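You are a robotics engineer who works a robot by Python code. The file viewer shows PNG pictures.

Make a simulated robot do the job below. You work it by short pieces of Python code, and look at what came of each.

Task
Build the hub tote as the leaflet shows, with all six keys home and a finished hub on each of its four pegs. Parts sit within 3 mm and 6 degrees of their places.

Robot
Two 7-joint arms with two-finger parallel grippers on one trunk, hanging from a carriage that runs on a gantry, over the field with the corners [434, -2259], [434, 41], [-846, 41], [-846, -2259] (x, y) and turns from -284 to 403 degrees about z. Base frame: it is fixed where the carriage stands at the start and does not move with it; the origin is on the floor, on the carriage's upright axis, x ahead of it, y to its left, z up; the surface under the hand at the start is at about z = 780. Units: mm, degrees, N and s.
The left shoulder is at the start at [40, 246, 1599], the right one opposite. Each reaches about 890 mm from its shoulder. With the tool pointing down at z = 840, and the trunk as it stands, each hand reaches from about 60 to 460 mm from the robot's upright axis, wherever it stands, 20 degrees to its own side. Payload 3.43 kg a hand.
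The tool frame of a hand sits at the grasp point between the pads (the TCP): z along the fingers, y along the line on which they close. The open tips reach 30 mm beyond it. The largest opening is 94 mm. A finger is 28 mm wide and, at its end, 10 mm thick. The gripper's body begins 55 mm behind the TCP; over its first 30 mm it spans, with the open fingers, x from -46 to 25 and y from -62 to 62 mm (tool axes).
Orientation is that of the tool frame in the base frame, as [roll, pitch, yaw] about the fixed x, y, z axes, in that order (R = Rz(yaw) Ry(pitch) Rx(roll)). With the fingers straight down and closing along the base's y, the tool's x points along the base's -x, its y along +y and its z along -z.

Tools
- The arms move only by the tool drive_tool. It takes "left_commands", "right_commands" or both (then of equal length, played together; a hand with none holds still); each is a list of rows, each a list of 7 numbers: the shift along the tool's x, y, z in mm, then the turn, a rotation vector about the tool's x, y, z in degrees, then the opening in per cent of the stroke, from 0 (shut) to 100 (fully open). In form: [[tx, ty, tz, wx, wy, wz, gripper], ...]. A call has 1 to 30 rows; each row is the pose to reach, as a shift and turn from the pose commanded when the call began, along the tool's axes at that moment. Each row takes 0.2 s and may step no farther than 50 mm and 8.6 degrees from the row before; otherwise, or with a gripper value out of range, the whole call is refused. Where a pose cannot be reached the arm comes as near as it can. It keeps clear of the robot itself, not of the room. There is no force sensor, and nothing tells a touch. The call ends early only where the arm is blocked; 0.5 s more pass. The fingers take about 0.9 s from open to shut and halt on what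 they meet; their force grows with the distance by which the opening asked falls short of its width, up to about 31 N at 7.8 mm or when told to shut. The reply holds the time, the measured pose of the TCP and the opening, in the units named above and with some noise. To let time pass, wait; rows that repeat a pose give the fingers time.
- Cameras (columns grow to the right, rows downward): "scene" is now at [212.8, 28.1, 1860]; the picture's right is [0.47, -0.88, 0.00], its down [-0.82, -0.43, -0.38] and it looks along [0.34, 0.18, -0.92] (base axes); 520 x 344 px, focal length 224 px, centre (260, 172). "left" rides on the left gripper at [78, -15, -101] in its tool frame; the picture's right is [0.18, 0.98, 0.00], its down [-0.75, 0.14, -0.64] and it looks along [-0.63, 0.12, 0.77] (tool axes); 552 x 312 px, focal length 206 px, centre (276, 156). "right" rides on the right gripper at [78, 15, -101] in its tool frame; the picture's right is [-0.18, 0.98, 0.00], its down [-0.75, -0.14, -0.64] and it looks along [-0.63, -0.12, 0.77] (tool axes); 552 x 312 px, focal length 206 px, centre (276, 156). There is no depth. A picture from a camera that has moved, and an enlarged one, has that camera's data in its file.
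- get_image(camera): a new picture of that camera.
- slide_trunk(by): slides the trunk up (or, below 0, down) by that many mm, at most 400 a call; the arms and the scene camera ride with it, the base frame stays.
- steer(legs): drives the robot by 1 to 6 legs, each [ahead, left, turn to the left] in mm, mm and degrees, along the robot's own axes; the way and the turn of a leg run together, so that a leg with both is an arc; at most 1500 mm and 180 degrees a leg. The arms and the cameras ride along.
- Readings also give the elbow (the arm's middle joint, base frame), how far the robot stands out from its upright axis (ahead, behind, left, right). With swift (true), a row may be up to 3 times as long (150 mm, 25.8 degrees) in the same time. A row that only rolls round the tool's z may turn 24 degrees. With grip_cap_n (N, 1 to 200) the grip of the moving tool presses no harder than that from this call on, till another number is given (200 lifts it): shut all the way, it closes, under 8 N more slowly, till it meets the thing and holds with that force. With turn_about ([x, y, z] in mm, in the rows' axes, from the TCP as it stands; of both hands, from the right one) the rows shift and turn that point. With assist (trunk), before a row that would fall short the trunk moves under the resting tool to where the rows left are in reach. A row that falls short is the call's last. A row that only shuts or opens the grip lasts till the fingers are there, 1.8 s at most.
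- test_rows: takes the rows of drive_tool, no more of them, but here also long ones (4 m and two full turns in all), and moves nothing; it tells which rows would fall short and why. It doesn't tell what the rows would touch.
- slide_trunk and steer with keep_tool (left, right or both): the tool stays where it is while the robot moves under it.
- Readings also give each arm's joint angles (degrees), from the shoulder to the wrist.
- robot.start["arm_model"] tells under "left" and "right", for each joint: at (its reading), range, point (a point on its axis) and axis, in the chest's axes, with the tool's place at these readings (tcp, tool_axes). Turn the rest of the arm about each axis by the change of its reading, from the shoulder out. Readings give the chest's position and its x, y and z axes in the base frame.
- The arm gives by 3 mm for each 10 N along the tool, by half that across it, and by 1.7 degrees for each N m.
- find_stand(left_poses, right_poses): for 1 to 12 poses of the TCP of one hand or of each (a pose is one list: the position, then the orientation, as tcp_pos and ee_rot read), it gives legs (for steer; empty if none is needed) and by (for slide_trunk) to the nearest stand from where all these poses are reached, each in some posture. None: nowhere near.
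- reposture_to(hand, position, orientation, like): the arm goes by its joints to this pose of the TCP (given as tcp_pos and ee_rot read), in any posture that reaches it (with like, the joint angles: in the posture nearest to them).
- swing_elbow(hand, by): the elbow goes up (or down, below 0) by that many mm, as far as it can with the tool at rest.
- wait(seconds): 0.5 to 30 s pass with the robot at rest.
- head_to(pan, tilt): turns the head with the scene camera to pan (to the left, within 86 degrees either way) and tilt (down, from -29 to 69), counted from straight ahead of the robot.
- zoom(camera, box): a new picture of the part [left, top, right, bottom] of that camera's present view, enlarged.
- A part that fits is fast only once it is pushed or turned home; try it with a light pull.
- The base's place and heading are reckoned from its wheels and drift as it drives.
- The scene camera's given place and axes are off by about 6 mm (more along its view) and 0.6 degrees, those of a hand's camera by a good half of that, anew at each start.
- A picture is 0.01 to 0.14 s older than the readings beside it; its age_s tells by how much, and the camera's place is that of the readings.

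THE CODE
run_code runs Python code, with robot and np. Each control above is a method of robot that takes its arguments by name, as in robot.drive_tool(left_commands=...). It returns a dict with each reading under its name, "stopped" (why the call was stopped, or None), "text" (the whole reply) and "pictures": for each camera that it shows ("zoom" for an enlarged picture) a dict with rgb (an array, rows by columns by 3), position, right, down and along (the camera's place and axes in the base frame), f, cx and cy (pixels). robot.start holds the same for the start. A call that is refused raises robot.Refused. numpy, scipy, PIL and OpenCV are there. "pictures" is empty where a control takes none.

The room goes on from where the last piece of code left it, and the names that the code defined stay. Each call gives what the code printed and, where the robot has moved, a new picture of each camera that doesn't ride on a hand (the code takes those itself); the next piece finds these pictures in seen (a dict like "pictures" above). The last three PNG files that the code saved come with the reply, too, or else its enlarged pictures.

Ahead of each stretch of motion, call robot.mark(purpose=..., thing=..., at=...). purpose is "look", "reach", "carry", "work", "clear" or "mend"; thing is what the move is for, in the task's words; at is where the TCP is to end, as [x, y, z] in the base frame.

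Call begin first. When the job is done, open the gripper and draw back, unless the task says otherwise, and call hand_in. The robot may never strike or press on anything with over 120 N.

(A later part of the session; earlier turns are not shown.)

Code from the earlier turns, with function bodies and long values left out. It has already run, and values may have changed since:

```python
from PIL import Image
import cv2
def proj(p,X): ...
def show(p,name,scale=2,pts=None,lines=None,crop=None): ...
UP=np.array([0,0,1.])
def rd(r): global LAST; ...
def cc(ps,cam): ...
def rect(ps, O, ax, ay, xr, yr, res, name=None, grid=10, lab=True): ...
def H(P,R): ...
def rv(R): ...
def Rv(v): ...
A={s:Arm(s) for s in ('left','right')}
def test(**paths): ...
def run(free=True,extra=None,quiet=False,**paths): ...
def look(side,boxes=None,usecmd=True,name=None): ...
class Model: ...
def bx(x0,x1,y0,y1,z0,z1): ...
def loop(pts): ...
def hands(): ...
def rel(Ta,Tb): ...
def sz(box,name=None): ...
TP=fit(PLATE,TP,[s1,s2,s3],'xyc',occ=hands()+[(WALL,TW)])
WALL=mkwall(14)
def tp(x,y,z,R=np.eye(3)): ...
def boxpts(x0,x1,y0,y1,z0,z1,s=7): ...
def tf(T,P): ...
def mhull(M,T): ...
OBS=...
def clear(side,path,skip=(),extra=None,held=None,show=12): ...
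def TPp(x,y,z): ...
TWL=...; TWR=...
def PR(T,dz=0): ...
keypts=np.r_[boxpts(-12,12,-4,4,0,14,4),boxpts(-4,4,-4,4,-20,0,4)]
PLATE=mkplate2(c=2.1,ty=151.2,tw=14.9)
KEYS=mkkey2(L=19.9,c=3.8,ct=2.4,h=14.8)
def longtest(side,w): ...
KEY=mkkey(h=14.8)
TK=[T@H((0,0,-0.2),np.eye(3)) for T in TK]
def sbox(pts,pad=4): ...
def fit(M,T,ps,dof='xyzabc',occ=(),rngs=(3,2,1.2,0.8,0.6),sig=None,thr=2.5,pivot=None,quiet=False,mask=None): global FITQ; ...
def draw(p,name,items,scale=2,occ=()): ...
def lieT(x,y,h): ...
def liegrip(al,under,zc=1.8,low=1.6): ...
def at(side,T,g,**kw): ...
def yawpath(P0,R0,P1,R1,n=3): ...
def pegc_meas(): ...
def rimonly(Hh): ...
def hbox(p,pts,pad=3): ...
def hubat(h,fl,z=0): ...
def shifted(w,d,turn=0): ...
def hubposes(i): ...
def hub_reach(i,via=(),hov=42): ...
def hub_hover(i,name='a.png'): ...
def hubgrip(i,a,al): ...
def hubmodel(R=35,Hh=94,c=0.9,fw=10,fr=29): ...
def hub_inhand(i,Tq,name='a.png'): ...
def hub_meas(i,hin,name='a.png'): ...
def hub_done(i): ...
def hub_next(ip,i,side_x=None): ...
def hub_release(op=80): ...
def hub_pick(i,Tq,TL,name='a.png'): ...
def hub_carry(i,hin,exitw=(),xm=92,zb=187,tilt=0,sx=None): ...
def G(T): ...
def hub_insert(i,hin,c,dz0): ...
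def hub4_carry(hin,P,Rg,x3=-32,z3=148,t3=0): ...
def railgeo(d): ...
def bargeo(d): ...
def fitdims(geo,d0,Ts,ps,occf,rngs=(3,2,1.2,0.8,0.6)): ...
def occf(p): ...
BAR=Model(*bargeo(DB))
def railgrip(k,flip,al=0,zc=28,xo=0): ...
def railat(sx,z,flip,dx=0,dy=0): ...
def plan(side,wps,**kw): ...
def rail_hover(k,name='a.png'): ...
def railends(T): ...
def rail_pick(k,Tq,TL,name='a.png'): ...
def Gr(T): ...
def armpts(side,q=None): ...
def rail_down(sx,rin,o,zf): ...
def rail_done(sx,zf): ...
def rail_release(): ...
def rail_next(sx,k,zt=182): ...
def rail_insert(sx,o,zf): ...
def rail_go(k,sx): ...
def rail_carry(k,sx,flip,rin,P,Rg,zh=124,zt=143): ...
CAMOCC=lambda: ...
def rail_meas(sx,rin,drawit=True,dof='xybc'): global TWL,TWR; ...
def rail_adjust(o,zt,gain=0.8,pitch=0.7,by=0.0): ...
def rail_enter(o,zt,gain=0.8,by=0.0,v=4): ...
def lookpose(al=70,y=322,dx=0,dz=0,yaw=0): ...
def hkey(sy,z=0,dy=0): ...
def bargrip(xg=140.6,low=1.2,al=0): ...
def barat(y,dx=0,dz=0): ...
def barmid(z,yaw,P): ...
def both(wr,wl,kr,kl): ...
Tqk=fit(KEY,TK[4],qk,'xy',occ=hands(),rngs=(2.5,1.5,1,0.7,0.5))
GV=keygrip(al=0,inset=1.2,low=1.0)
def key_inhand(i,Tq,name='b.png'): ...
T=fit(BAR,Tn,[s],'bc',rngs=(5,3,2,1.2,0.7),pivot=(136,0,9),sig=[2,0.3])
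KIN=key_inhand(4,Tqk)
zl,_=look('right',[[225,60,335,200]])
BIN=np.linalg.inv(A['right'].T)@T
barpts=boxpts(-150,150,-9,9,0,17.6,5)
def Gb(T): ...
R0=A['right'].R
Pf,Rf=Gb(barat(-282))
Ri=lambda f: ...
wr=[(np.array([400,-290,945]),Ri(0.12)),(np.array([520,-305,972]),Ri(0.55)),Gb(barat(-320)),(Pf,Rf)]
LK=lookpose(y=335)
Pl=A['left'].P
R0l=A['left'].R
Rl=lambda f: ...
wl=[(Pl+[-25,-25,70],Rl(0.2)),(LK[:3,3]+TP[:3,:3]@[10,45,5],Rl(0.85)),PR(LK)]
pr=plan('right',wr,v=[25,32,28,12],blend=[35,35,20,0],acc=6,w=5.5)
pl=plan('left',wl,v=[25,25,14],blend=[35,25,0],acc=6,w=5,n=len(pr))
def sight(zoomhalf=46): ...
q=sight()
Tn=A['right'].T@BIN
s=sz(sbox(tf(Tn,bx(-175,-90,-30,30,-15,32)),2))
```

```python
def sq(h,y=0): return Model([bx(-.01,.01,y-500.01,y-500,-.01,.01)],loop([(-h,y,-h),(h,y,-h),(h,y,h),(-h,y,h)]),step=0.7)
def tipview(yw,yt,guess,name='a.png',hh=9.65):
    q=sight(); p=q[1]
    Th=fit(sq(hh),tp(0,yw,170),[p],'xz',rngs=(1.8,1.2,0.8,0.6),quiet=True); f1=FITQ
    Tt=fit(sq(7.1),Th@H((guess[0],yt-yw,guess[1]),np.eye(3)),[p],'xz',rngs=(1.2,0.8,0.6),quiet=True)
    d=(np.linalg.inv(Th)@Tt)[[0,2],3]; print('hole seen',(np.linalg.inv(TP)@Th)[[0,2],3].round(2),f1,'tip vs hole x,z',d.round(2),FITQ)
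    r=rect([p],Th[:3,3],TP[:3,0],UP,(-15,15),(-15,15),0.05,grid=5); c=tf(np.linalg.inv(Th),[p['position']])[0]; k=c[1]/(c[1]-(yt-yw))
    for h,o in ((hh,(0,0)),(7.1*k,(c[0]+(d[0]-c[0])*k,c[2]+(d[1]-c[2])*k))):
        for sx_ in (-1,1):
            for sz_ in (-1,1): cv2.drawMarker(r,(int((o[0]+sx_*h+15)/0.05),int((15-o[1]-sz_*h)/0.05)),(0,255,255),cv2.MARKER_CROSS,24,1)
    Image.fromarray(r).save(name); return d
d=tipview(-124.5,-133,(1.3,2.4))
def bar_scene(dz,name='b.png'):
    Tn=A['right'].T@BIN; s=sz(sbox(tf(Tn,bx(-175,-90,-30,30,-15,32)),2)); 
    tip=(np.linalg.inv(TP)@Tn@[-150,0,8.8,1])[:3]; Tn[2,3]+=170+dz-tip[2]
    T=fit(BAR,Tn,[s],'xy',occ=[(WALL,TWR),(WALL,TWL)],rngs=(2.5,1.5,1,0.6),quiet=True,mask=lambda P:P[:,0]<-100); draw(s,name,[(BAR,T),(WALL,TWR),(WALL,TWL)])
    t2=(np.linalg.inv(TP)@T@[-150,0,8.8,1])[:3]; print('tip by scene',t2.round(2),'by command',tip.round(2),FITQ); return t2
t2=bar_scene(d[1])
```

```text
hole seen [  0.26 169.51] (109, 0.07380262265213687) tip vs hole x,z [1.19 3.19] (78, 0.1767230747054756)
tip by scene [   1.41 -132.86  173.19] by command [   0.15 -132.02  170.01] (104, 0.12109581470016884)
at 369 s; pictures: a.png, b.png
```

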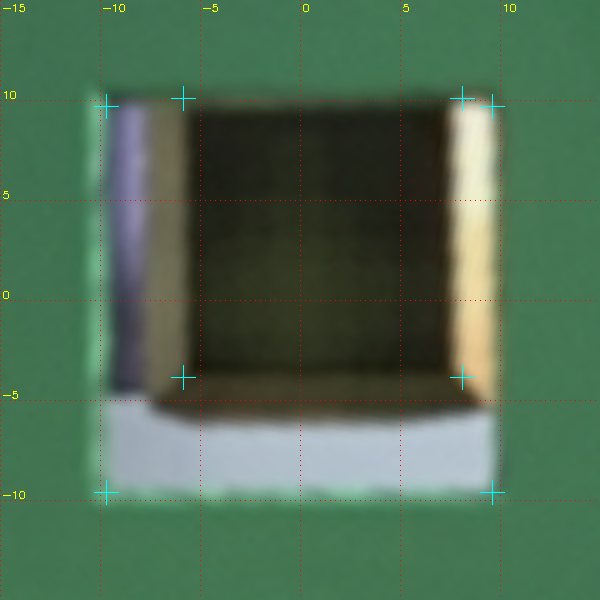

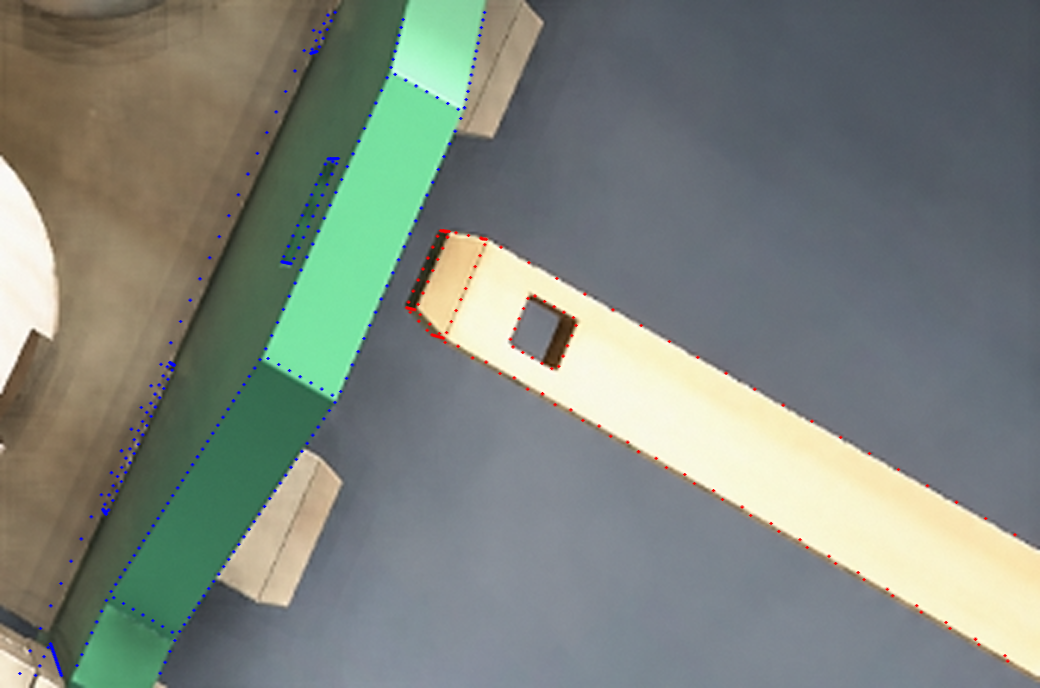

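```python
def bar_update(dz_tip,dx_tip=0):
    global BIN
    BIN=BIN@H((136,0,8.8),Rv([0,np.degrees(dz_tip/286),-np.degrees(dx_tip/286)]))@H((-136,0,-8.8),np.eye(3))
bar_update(3.0); print((np.linalg.inv(TP)@A['right'].T@BIN@[-150,0,8.8,1]).round(2))
run(right=plan('right',[Gb(barat(-277,dx=-0.4))],v=4,acc=4),free=False)
d=tipview(-124.5,-128,(0.3,0.3)); t2=bar_scene(d[1])
```

```text
[   0.15 -132.04  173.01    1.  ]
right n 3 cmd [ 614.2 -246.8  972.9] dev [-0.1 -1.1  0.4] [ 0.27  0.   -0.28] w 17.8 q [-6.8, 66.4, -28.4, 122.7, -72.0, -38.6, 31.1] chz 1461.2
hole seen [ -0.33 169.23] (109, 0.1358254626100198) tip vs hole x,z [ 0.93 -0.2 ] (58, 0.11086002510232393)
tip by scene [   0.44 -128.02  169.8 ] by command [  -0.3 -127.   170. ] (90, 0.10435000691391814)
at 370 s; pictures: scene, a.png, b.png
```

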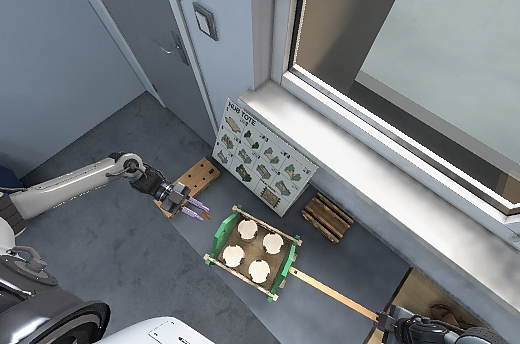

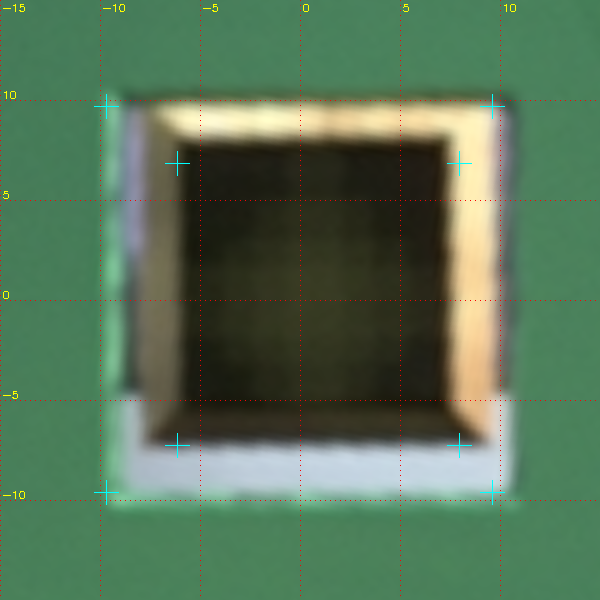

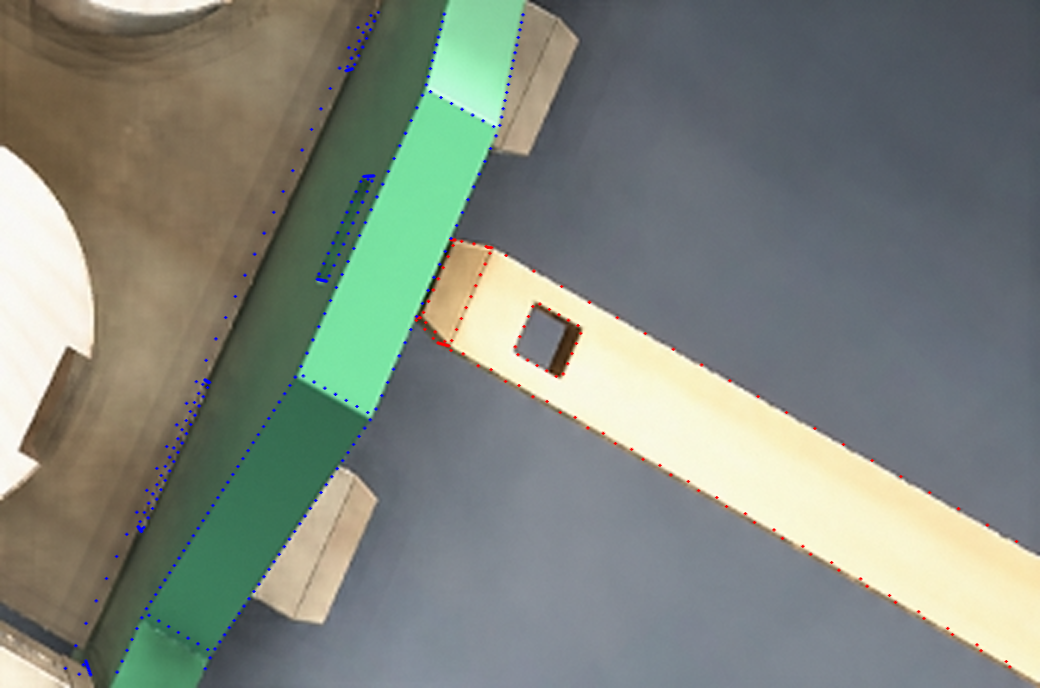

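```python
bar_update(0.9)
robot.mark(purpose='work',thing='handle bar',at=[float(v) for v in Gb(barat(0.3))[0]])
run(right=plan('right',[Gb(barat(-275.5,dx=-0.3)),Gb(barat(-245,dx=-0.2))],v=6,acc=4,blend=1),free=False)
def tiprect(yt,name='a.png'):
    p=sight()[1]; return rect([p],TPp(0,yt,170),TP[:3,0],UP,(-17,17),(-17,17),0.05,name,grid=5),p
r,p=tiprect(-96); t2=bar_scene(0)
```

```text
right n 7 cmd [ 606.2 -215.7  972.9] dev [-0.2  0.5 -0.7] [ 0.13  0.07 -0.28] w 17.8 q [5.3, 64.3, -42.0, 124.0, -74.6, -41.1, 39.3] chz 1460.3
tip by scene [  0.92 -95.32 170.  ] by command [ -0.1 -95.  170. ] (71, 0.15097302163772763)
at 372 s; pictures: scene, a.png, b.png
```

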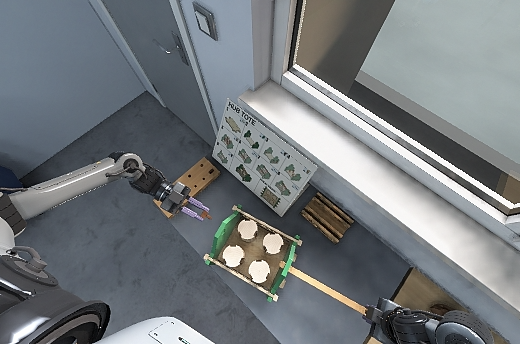

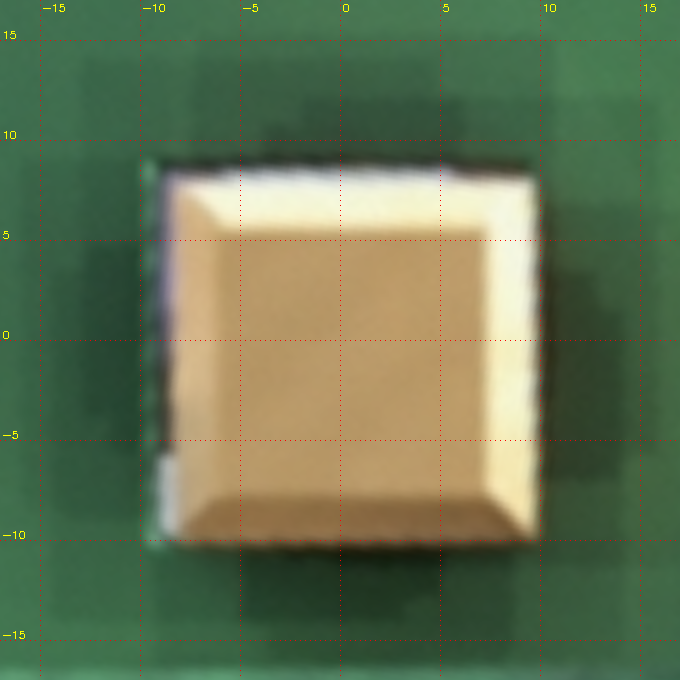

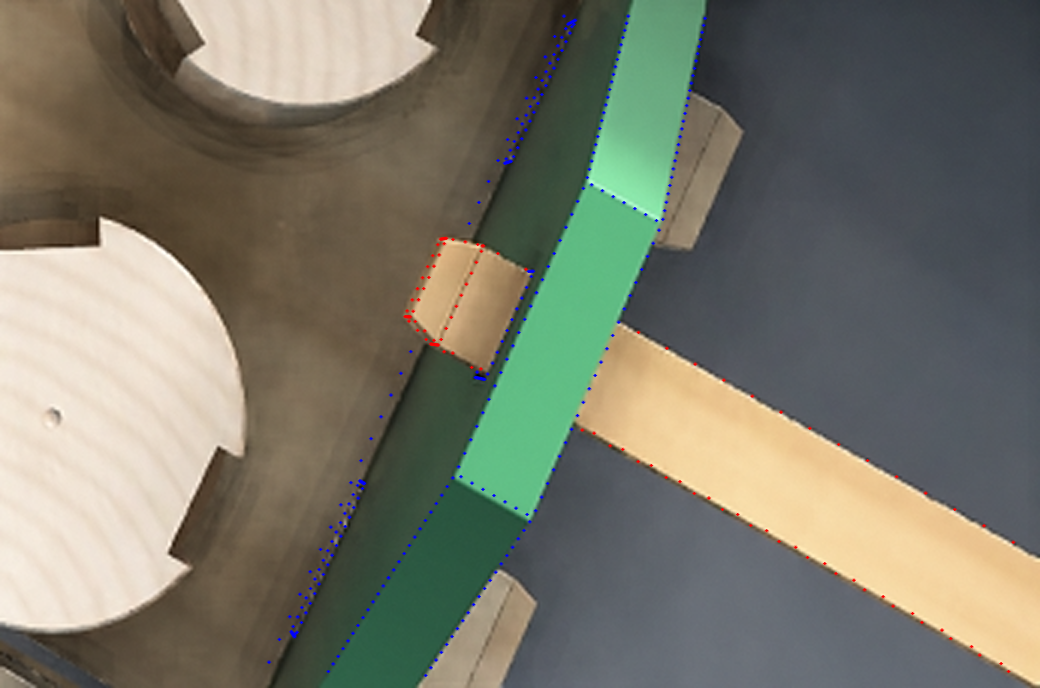

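```python
pr=plan('right',[Gb(barat(-140,dx=-0.2,dz=0.3))],v=14,acc=5); assert test(right=pr); run(right=pr,free=False)
r,p=tiprect(10); t2=bar_scene(0)
s=sz(sbox(tf(TP,bx(-116,116,-140,140,0,200)),2)); draw(s,'c.png',[(WALL,TWL),(WALL,TWR)],occ=hands()+[(PLATE,TP)]);
```

```text
test: every row is in reach
right n 11 cmd [ 579.4 -114.2  973.2] dev [-0.3 -0.4  0.1] [ 0.03  0.04 -0.28] w 17.8 q [39.0, 50.2, -81.2, 124.2, -80.0, -43.8, 67.5] chz 1461.2
tip by scene [  1.02  10.39 170.  ] by command [ -0.1  10.  170.3] (87, 0.16936539699162878)
at 374 s; pictures: scene, a.png, b.png, c.png
```

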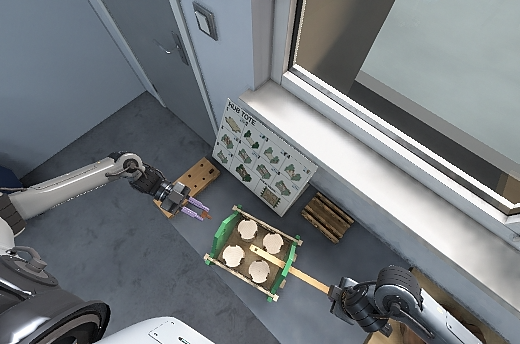

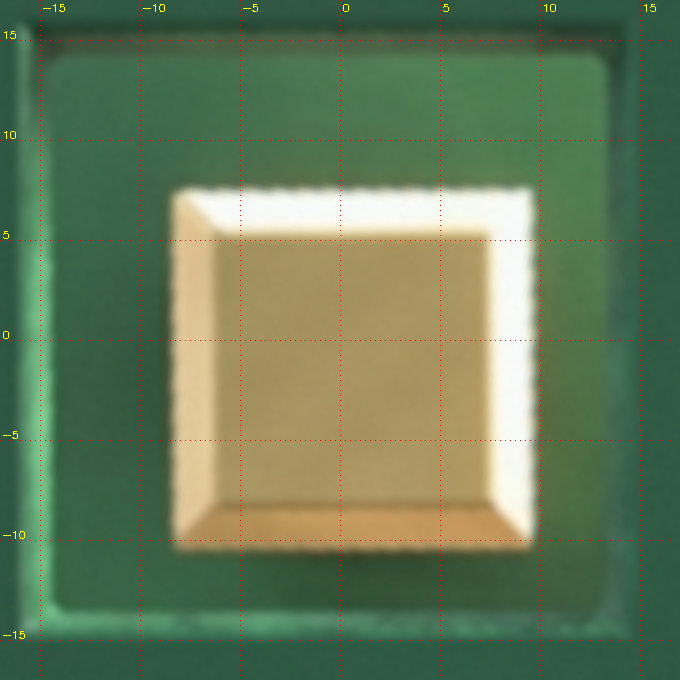

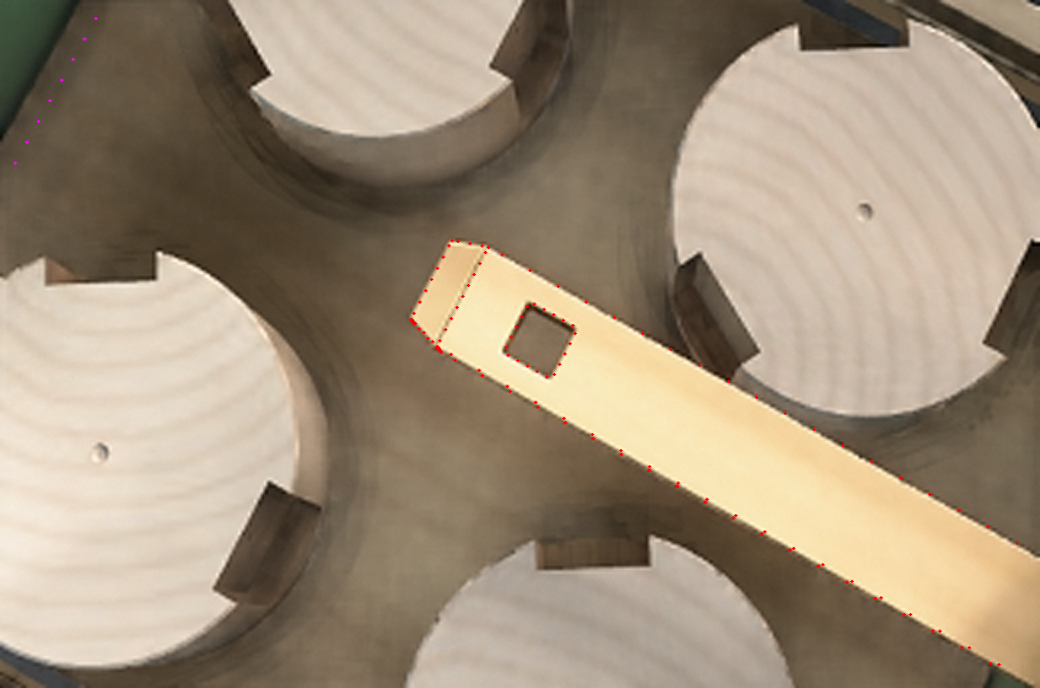

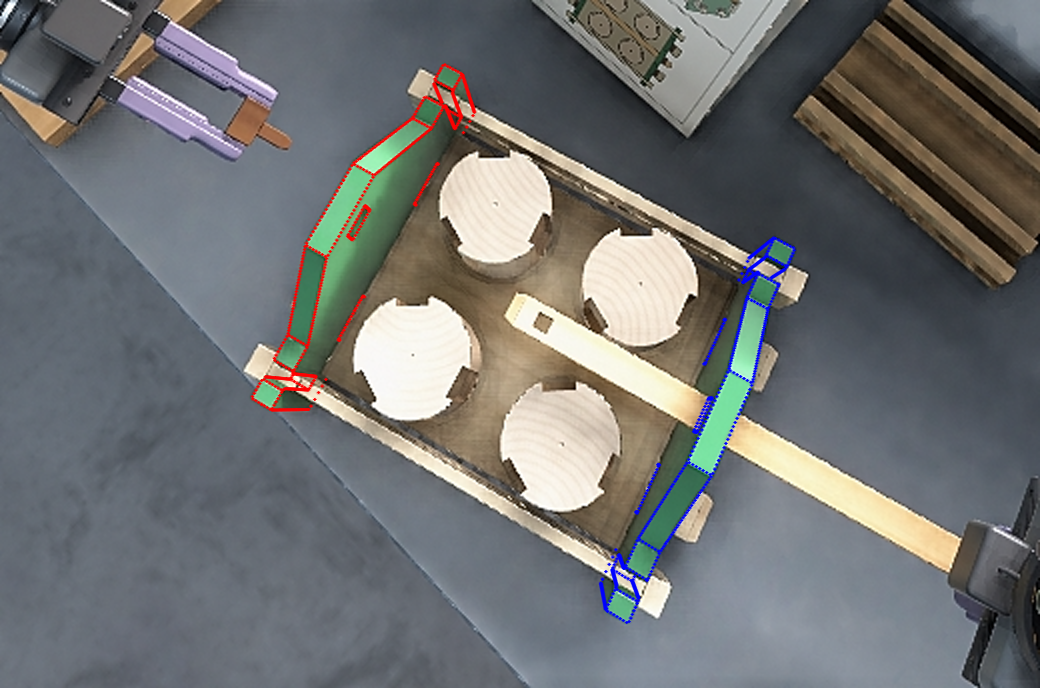

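```python
bar_update(-1.3,1.0)
pr=plan('right',[Gb(barat(-44.5,dx=-0.1,dz=0.3))],v=13,acc=5); assert test(right=pr); print(longtest('right',[Gb(barat(-44)),Gb(barat(2))])); clear('right',pr,show=30); run(right=pr,free=False)
r,p=tiprect(106); t2=bar_scene(0)
```

```text
test: every row is in reach
every row is in reach
clear(10 rows): all > 30
right n 10 cmd [555.2 -22.  973.2] dev [-0.2 -1.3  0.2] [-0.22 -0.02 -0.08] w 17.8 q [62.2, 28.6, -108.4, 119.9, -74.0, -36.9, 89.9] chz 1461.2
tip by scene [ -1.22 104.91 170.  ] by command [ -0.  105.5 170.3] (79, 0.08983180121314004)
at 377 s; pictures: scene, a.png, b.png
```

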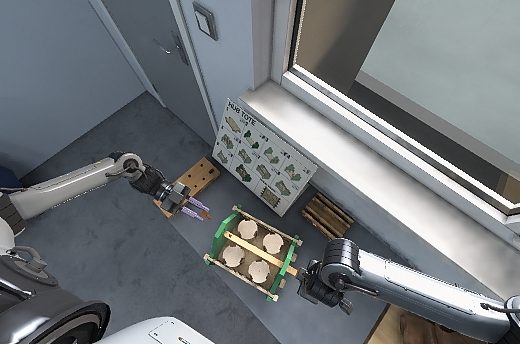

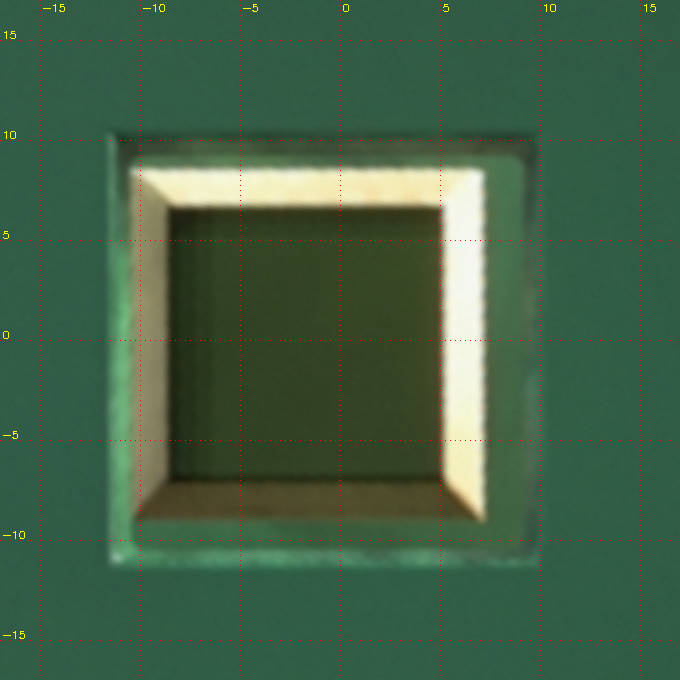

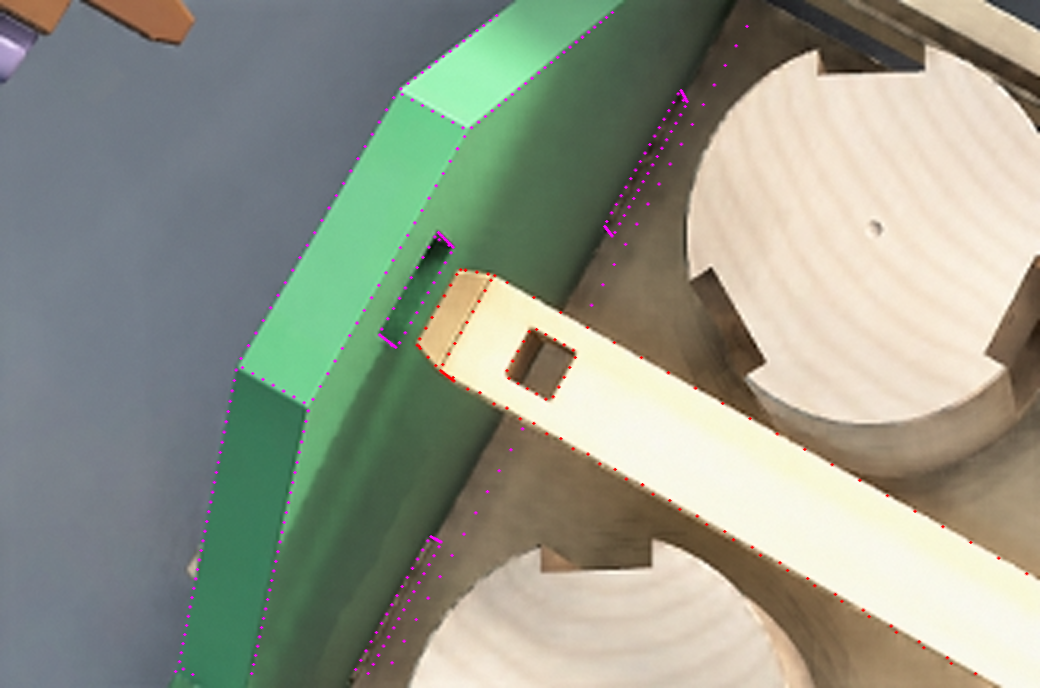

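```python
bar_update(0.2,-0.7)
run(right=plan('right',[Gb(barat(-43,dx=0,dz=0.3)),Gb(barat(-24,dx=0,dz=0.3))],v=5,acc=4,blend=1),free=False)
dv=TP[:3,1]@(np.array(LAST['right_tcp_pos'])-A['right'].P); print('lag',round(dv,1)); assert dv>-2.2
run(right=plan('right',[Gb(barat(-2.5,dx=0,dz=0.3))],v=7,acc=4),free=False)
t2=bar_scene(0)
zl,TRb=look('right',[[225,60,335,200]]); qb=cc(zl[1:],'right'); draw(qb[0],'a.png',[(BAR,TRb@BIN),(WALL,TWR)],occ=hands())
s=sz(sbox(tf(TP,bx(-116,116,-140,140,0,200)),2)); draw(s,'c.png',[(WALL,TWL),(WALL,TWR)],occ=hands()+[(PLATE,TP)]);
```

```text
right n 6 cmd [550.   -2.1 973.2] dev [ 0.4 -1.   0.7] [-0.08  0.01 -0.04] w 17.8 q [67.9, 22.2, -114.6, 118.6, -70.1, -33.6, 94.9] chz 1460.6
lag -1.1
right n 5 cmd [544.5  18.7 973.2] dev [-0.2  0.4 -0.8] [-0.08  0.01 -0.04] w 17.8 q [67.3, 18.5, -113.5, 116.5, -71.6, -32.9, 97.1] chz 1460.6
tip by scene [ -0.74 147.42 170.  ] by command [  0.1 147.5 170.3] (53, 0.140362686292298)
at 379 s; pictures: scene, b.png, a.png, c.png
```

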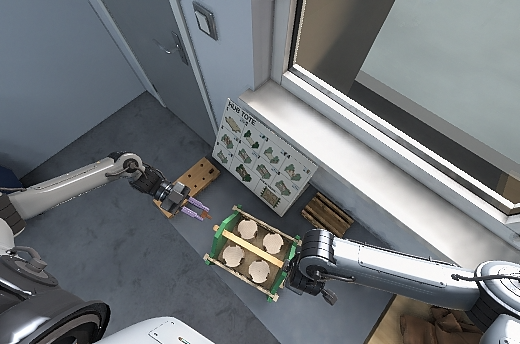

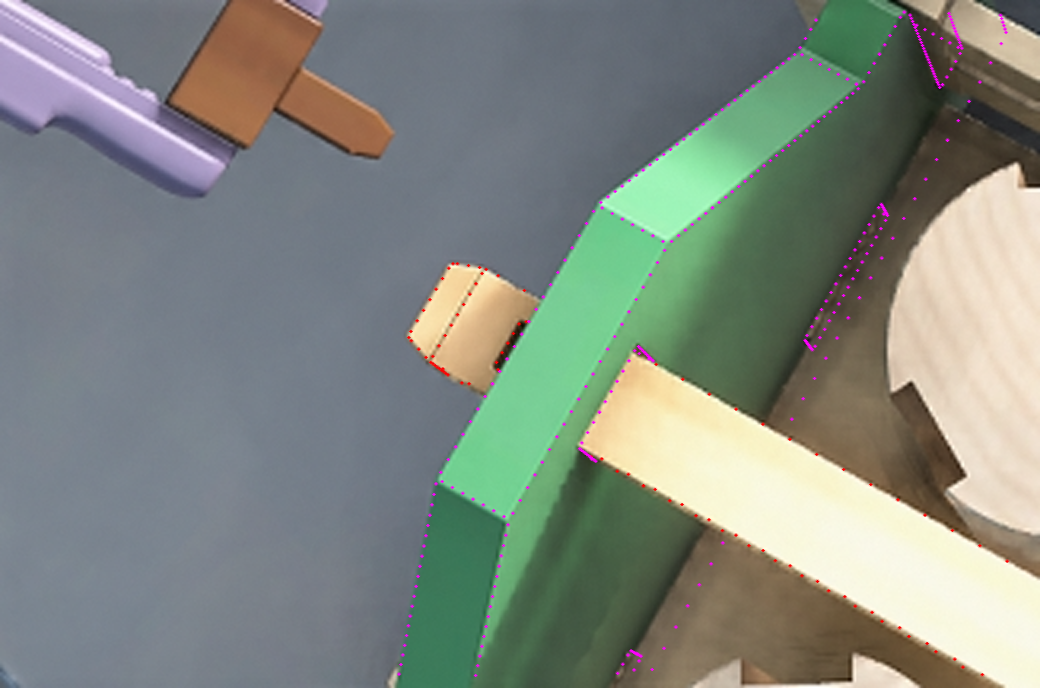

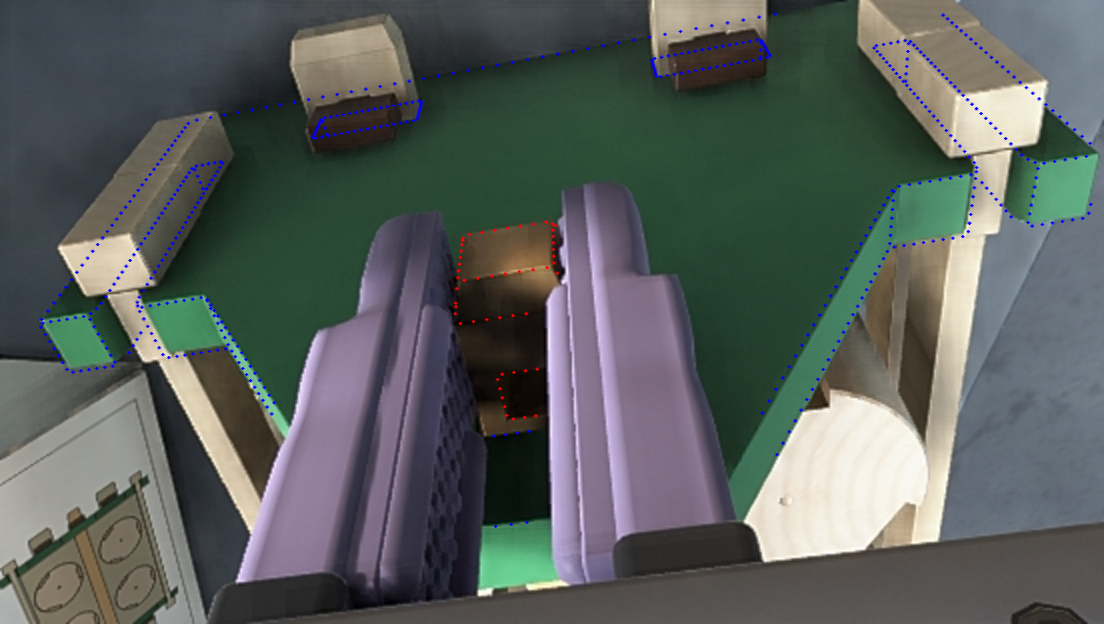

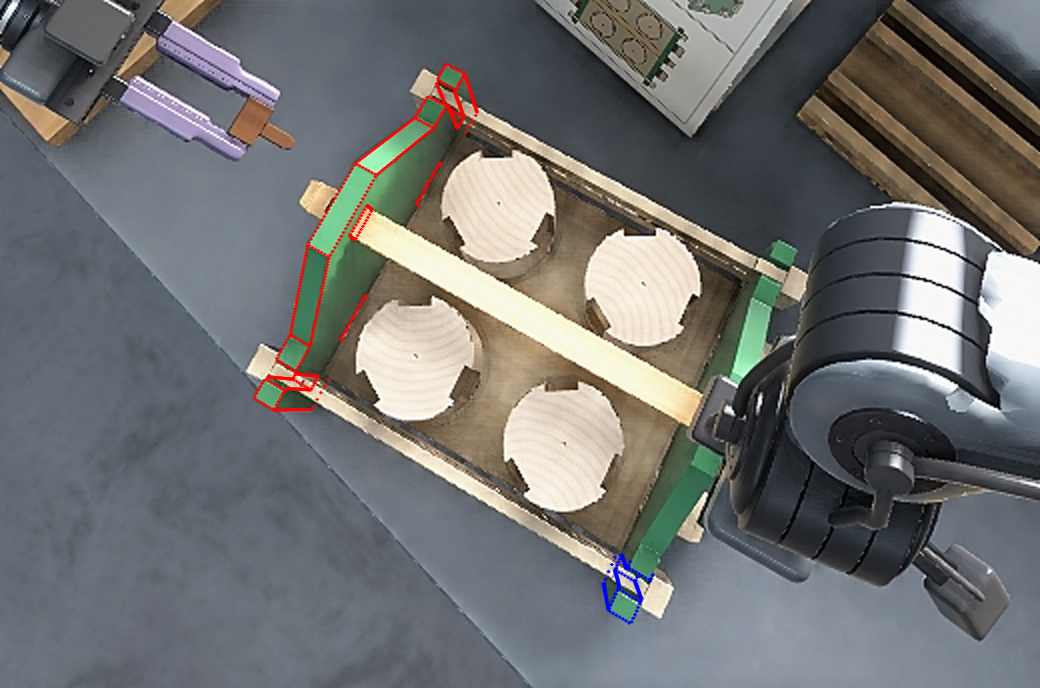

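```python
zl,TL=look('left',[[235,85,325,165]]); q=cc(zl[1:],'left')
Tn=TL@KIN; s=sz(sbox(tf(Tn,bx(-20,20,-10,10,-25,20)),2))
T1=fit(KEYS,Tn,q,'xyza',occ=hands(),rngs=(2,1.2,0.7,0.5),sig=[1,1,1,2],pivot=(0,0,7)); draw(q[0],'a.png',[(KEYS,T1)],occ=hands())
T2=fit(KEYS,T1,q+[s],'xyza',occ=hands(),rngs=(1.5,1,0.7,0.5),sig=[1,1,1,2],pivot=(0,0,7)); draw(s,'b.png',[(KEYS,T2)],occ=hands())
KIN=np.linalg.inv(TL)@T1; print(rel(np.linalg.inv(GV),KIN))
def Gk(T): T=T@np.linalg.inv(KIN); return (T[:3,3],T[:3,:3])
OBS['baron']=mhull(BAR,barat(0.5))
Pf,Rf=Gk(hkey(1,25,4)); R0=A['left'].R; Rl=lambda f: Rv(rv(Rf@R0.T)*f)@R0
wl=[(Gk(hkey(1,36,32))[0],Rl(0.9)),(Pf,Rf)]
pl=plan('left',wl,v=[25,10],blend=[14,0],acc=8,w=7); clear('left',pl,held=tf(KIN,keypts),show=30); clear('left',pl[:-4],held=tf(KIN,keypts),show=30); test(left=pl)
```

```text
fit xyza [ 0.05 -0.57 -0.82  0.28] sd [0.09 0.51 0.66 0.47] n 72 med 0.07
fit xyza [ 0.13  0.96  1.36 -2.13] sd [0.04 0.07 0.04 0.46] n 258 med 0.14
(array([ 0.05, -1.97, -1.29]), array([ 0.28, -0.  , -0.  ]))
clear(17 rows): held-wallL 5@17, held-baron 5@17, fing-wallL 8@17, fing-baron 28@17
clear(13 rows): held-baron 16@9, held-wallL 23@9
test: every row is in reach
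at 379 s; pictures: scene, a.png, b.png
```

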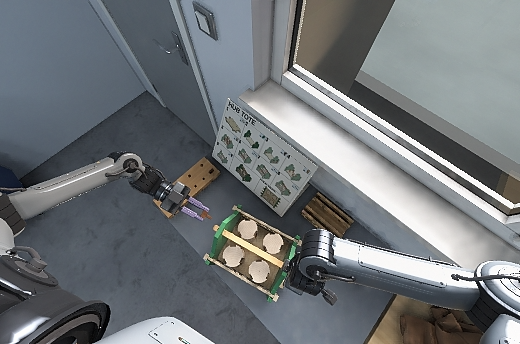

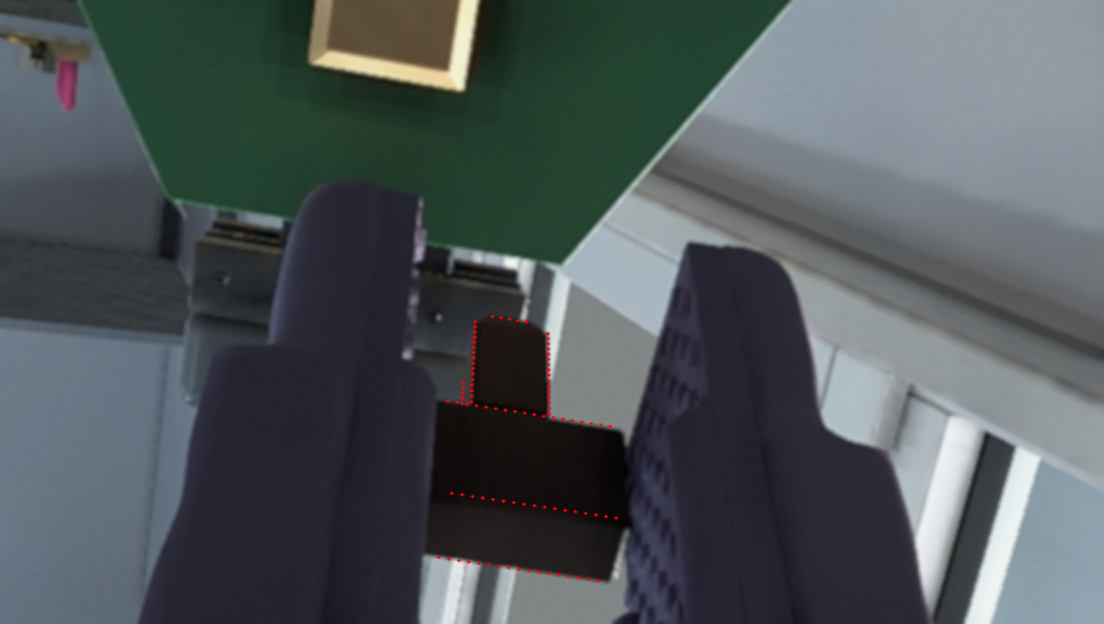

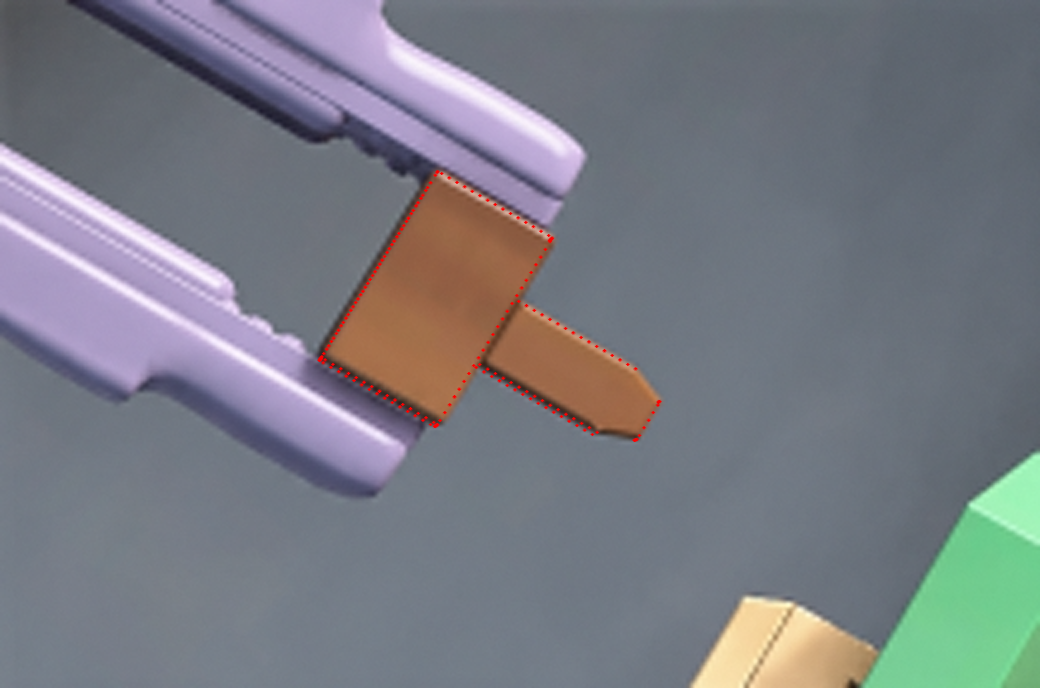

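```python
KIN=np.linalg.inv(GV)@H((0.1,-0.85,0.3),np.eye(3))
run(right=plan('right',[Gb(barat(0.8,dx=0,dz=0.3))],v=3,acc=3),free=False); t2=bar_scene(0)
Pf,Rf=Gk(hkey(1,25,3)); wl=[(Gk(hkey(1,37,32))[0],Rl(0.92)),(Pf,Rf)]
pl=plan('left',wl,v=[25,10],blend=[14,0],acc=8,w=7); m=clear('left',pl,held=tf(KIN,keypts),show=30); assert m>2.5
robot.mark(purpose='carry',thing='handle key',at=[float(v) for v in Gk(hkey(1))[0]])
run(left=pl)
TBN=barat(t2[1]-150,dx=-0.3,dz=-0.6)
def hkey_meas(sy,name='a.png'):
    zl,TL=look('left',[[230,80,335,165],[150,40,410,200]]); q=cc(zl[1:],'left'); W=TWL if sy>0 else TWR; Tk=TL@KIN
    Tb_=fit(BAR,TBN,q[:1],'xy',occ=hands()[:1]+[(KEYS,Tk),(WALL,W)],rngs=(2,1.2,0.7,0.5),sig=[2,2],mask=lambda P:-sy*P[:,0]>122,quiet=True); f1=FITQ
    Wn=fit(WALL,W,q,'xy',occ=hands()[:1]+[(KEYS,Tk),(BAR,Tb_)],rngs=(2,1.2,0.7,0.5),sig=[2,2],mask=lambda P:P[:,2]>140,quiet=True); f2=FITQ
    Tk2=fit(KEYS,Tk,q[:1],'xy',occ=hands()[:1]+[(BAR,Tb_)],rngs=(1.2,0.7,0.5),sig=[1,1],quiet=True,pivot=(0,0,7))
    hole=tf(Tb_,[(-sy*129.12,0,17.6)])[0]; tip=tf(Tk2,[(0,0,0)])[0]; d=TP[:3,:3].T@(tip-hole)
    wy=sy*(np.linalg.inv(Wn)@np.r_[hole,1])[1]-7
    print('bar',rel(TBN,Tb_)[0],f1,'wall',rel(W,Wn)[0],f2,'key',rel(Tk,Tk2)[0],'\n key vs hole',d.round(2),'hole centre from wall',round(wy,2),'key yaw',rv((np.linalg.inv(hkey(sy))@Tk2)[:3,:3]).round(1))
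    draw(q[0],name,[(KEYS,Tk2),(BAR,Tb_),(WALL,Wn)],occ=hands()[:1]); show(q[0],'c.png'); return d,wy
d,wy=hkey_meas(1)
```

```text
right n 3 cmd [543.7  21.9 973.2] dev [-0.9 -1.5 -0.2] [-0.08  0.01 -0.04] w 17.8 q [67.2, 17.8, -113.4, 116.1, -71.9, -32.7, 97.5] chz 1460.6
tip by scene [ -0.74 151.16 170.  ] by command [  0.1 150.8 170.3] (59, 0.143180729282377)
clear(18 rows): held-wallL 4@18, held-baron 5@18, fing-wallL 6@18, fing-baron 26@18
left n 18 cmd [ 470.9  296.9 1014.5] dev [ 1.8 -0.9  1. ] [-0.17 -0.15  0.11] w 22.7 q [47.0, 53.9, -83.7, 131.4, -83.6, -37.6, 73.7] chz 1461.3
bar [-0.19 -0.49  0.  ] (88, 0.10970659183782183) wall [0.03 0.55 0.  ] (119, 0.08294388781282912) key [-0.21  0.01  0.  ] 
 key vs hole [ 1.69  1.02 26.83] hole centre from wall 5.05 key yaw [-0.2 -0.1  0.1]
at 384 s; pictures: scene, b.png, a.png, c.png
```

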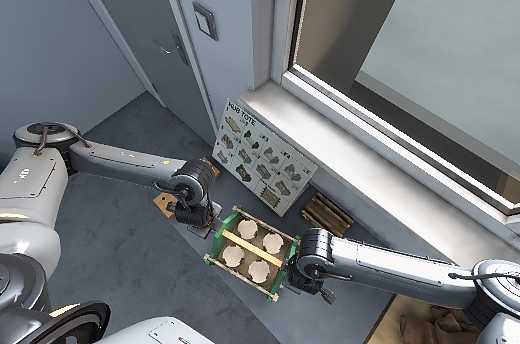

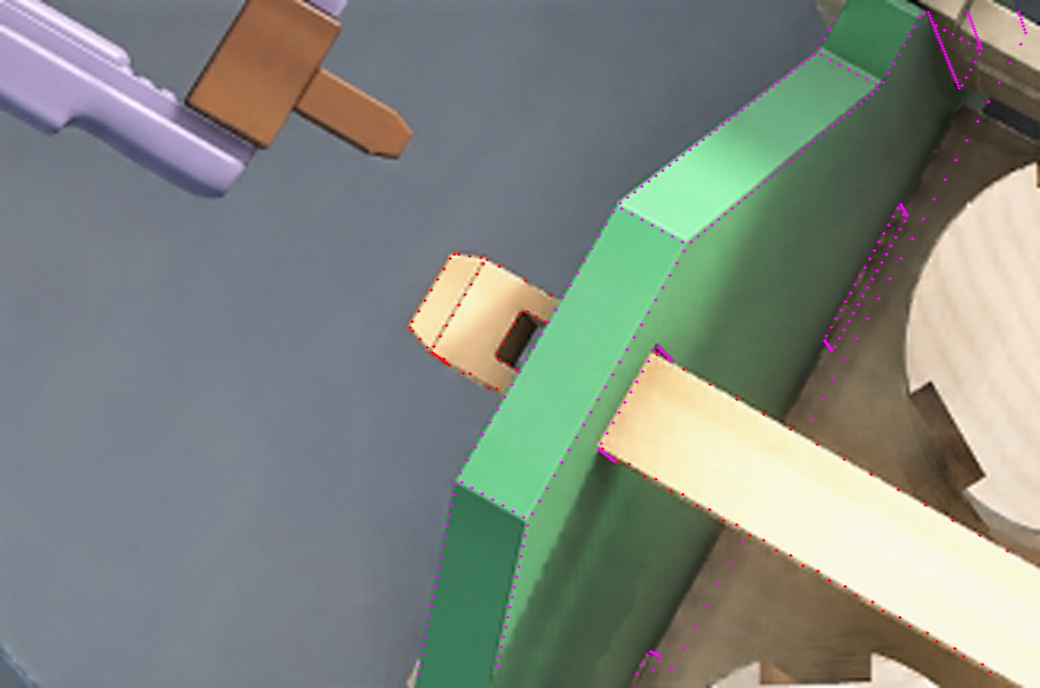

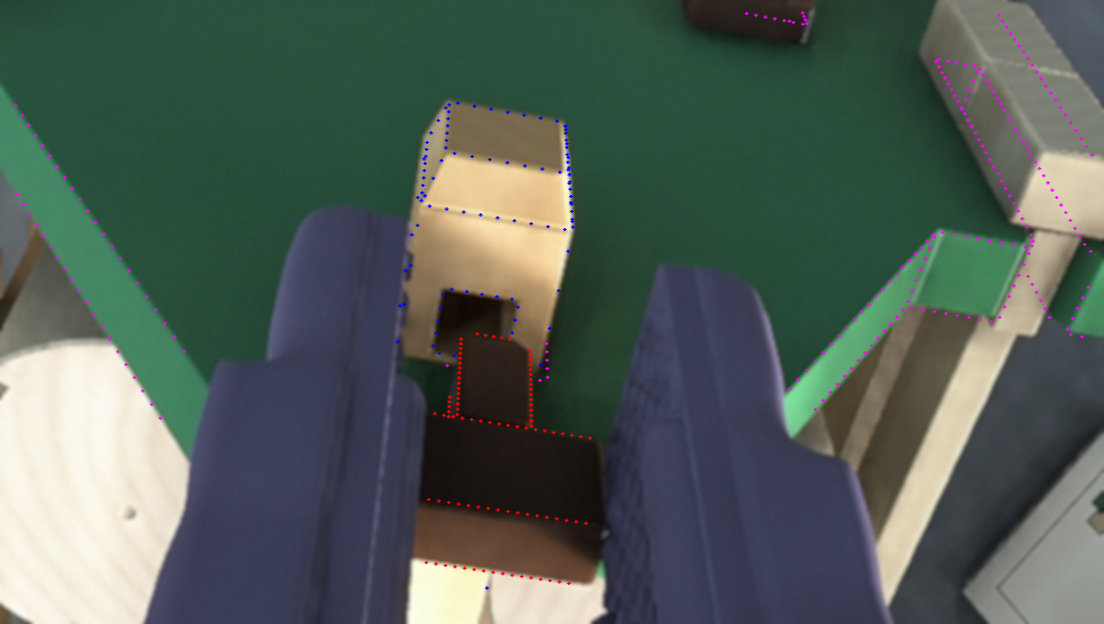

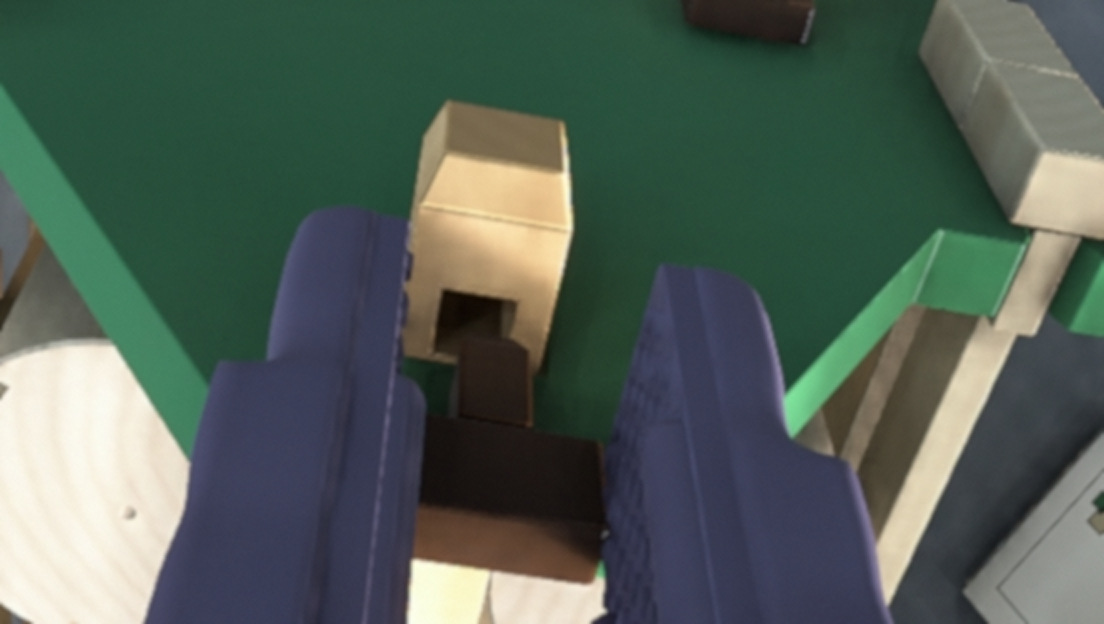

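```python
def hkey_step(d,zt,gain=0.8,sy=1,out=0.1):
    c=np.array([-d[0]*gain,(-d[1]+sy*out)*gain,0]); P=A['left'].P; dz=d[2]-zt; R_=TP[:3,:3]
    pl=plan('left',[(P+R_@(c+[0,0,-min(3,dz/2)]),None),(P+R_@(c+[0,0,-dz]),None)],v=5,acc=4,blend=1); assert test(left=pl); run(left=pl,free=False)
hkey_step(d,17.5)
d,wy=hkey_meas(1)
```

```text
test: every row is in reach
left n 4 cmd [ 470.   295.8 1005.3] dev [0.5 1.7 0.7] [-0.18 -0.05  0.09] w 22.7 q [52.7, 53.9, -92.3, 130.4, -77.6, -37.5, 72.5] chz 1460.9
bar [-1.16 -1.03  0.  ] (84, 0.09052474909552519) wall [-0.46  1.02  0.  ] (136, 0.07451133429035026) key [-0.37  0.02  0.  ] 
 key vs hole [ 0.45  1.02 17.1 ] hole centre from wall 5.54 key yaw [-0.1 -0.1  0.1]
at 385 s; pictures: scene, a.png, c.png
```

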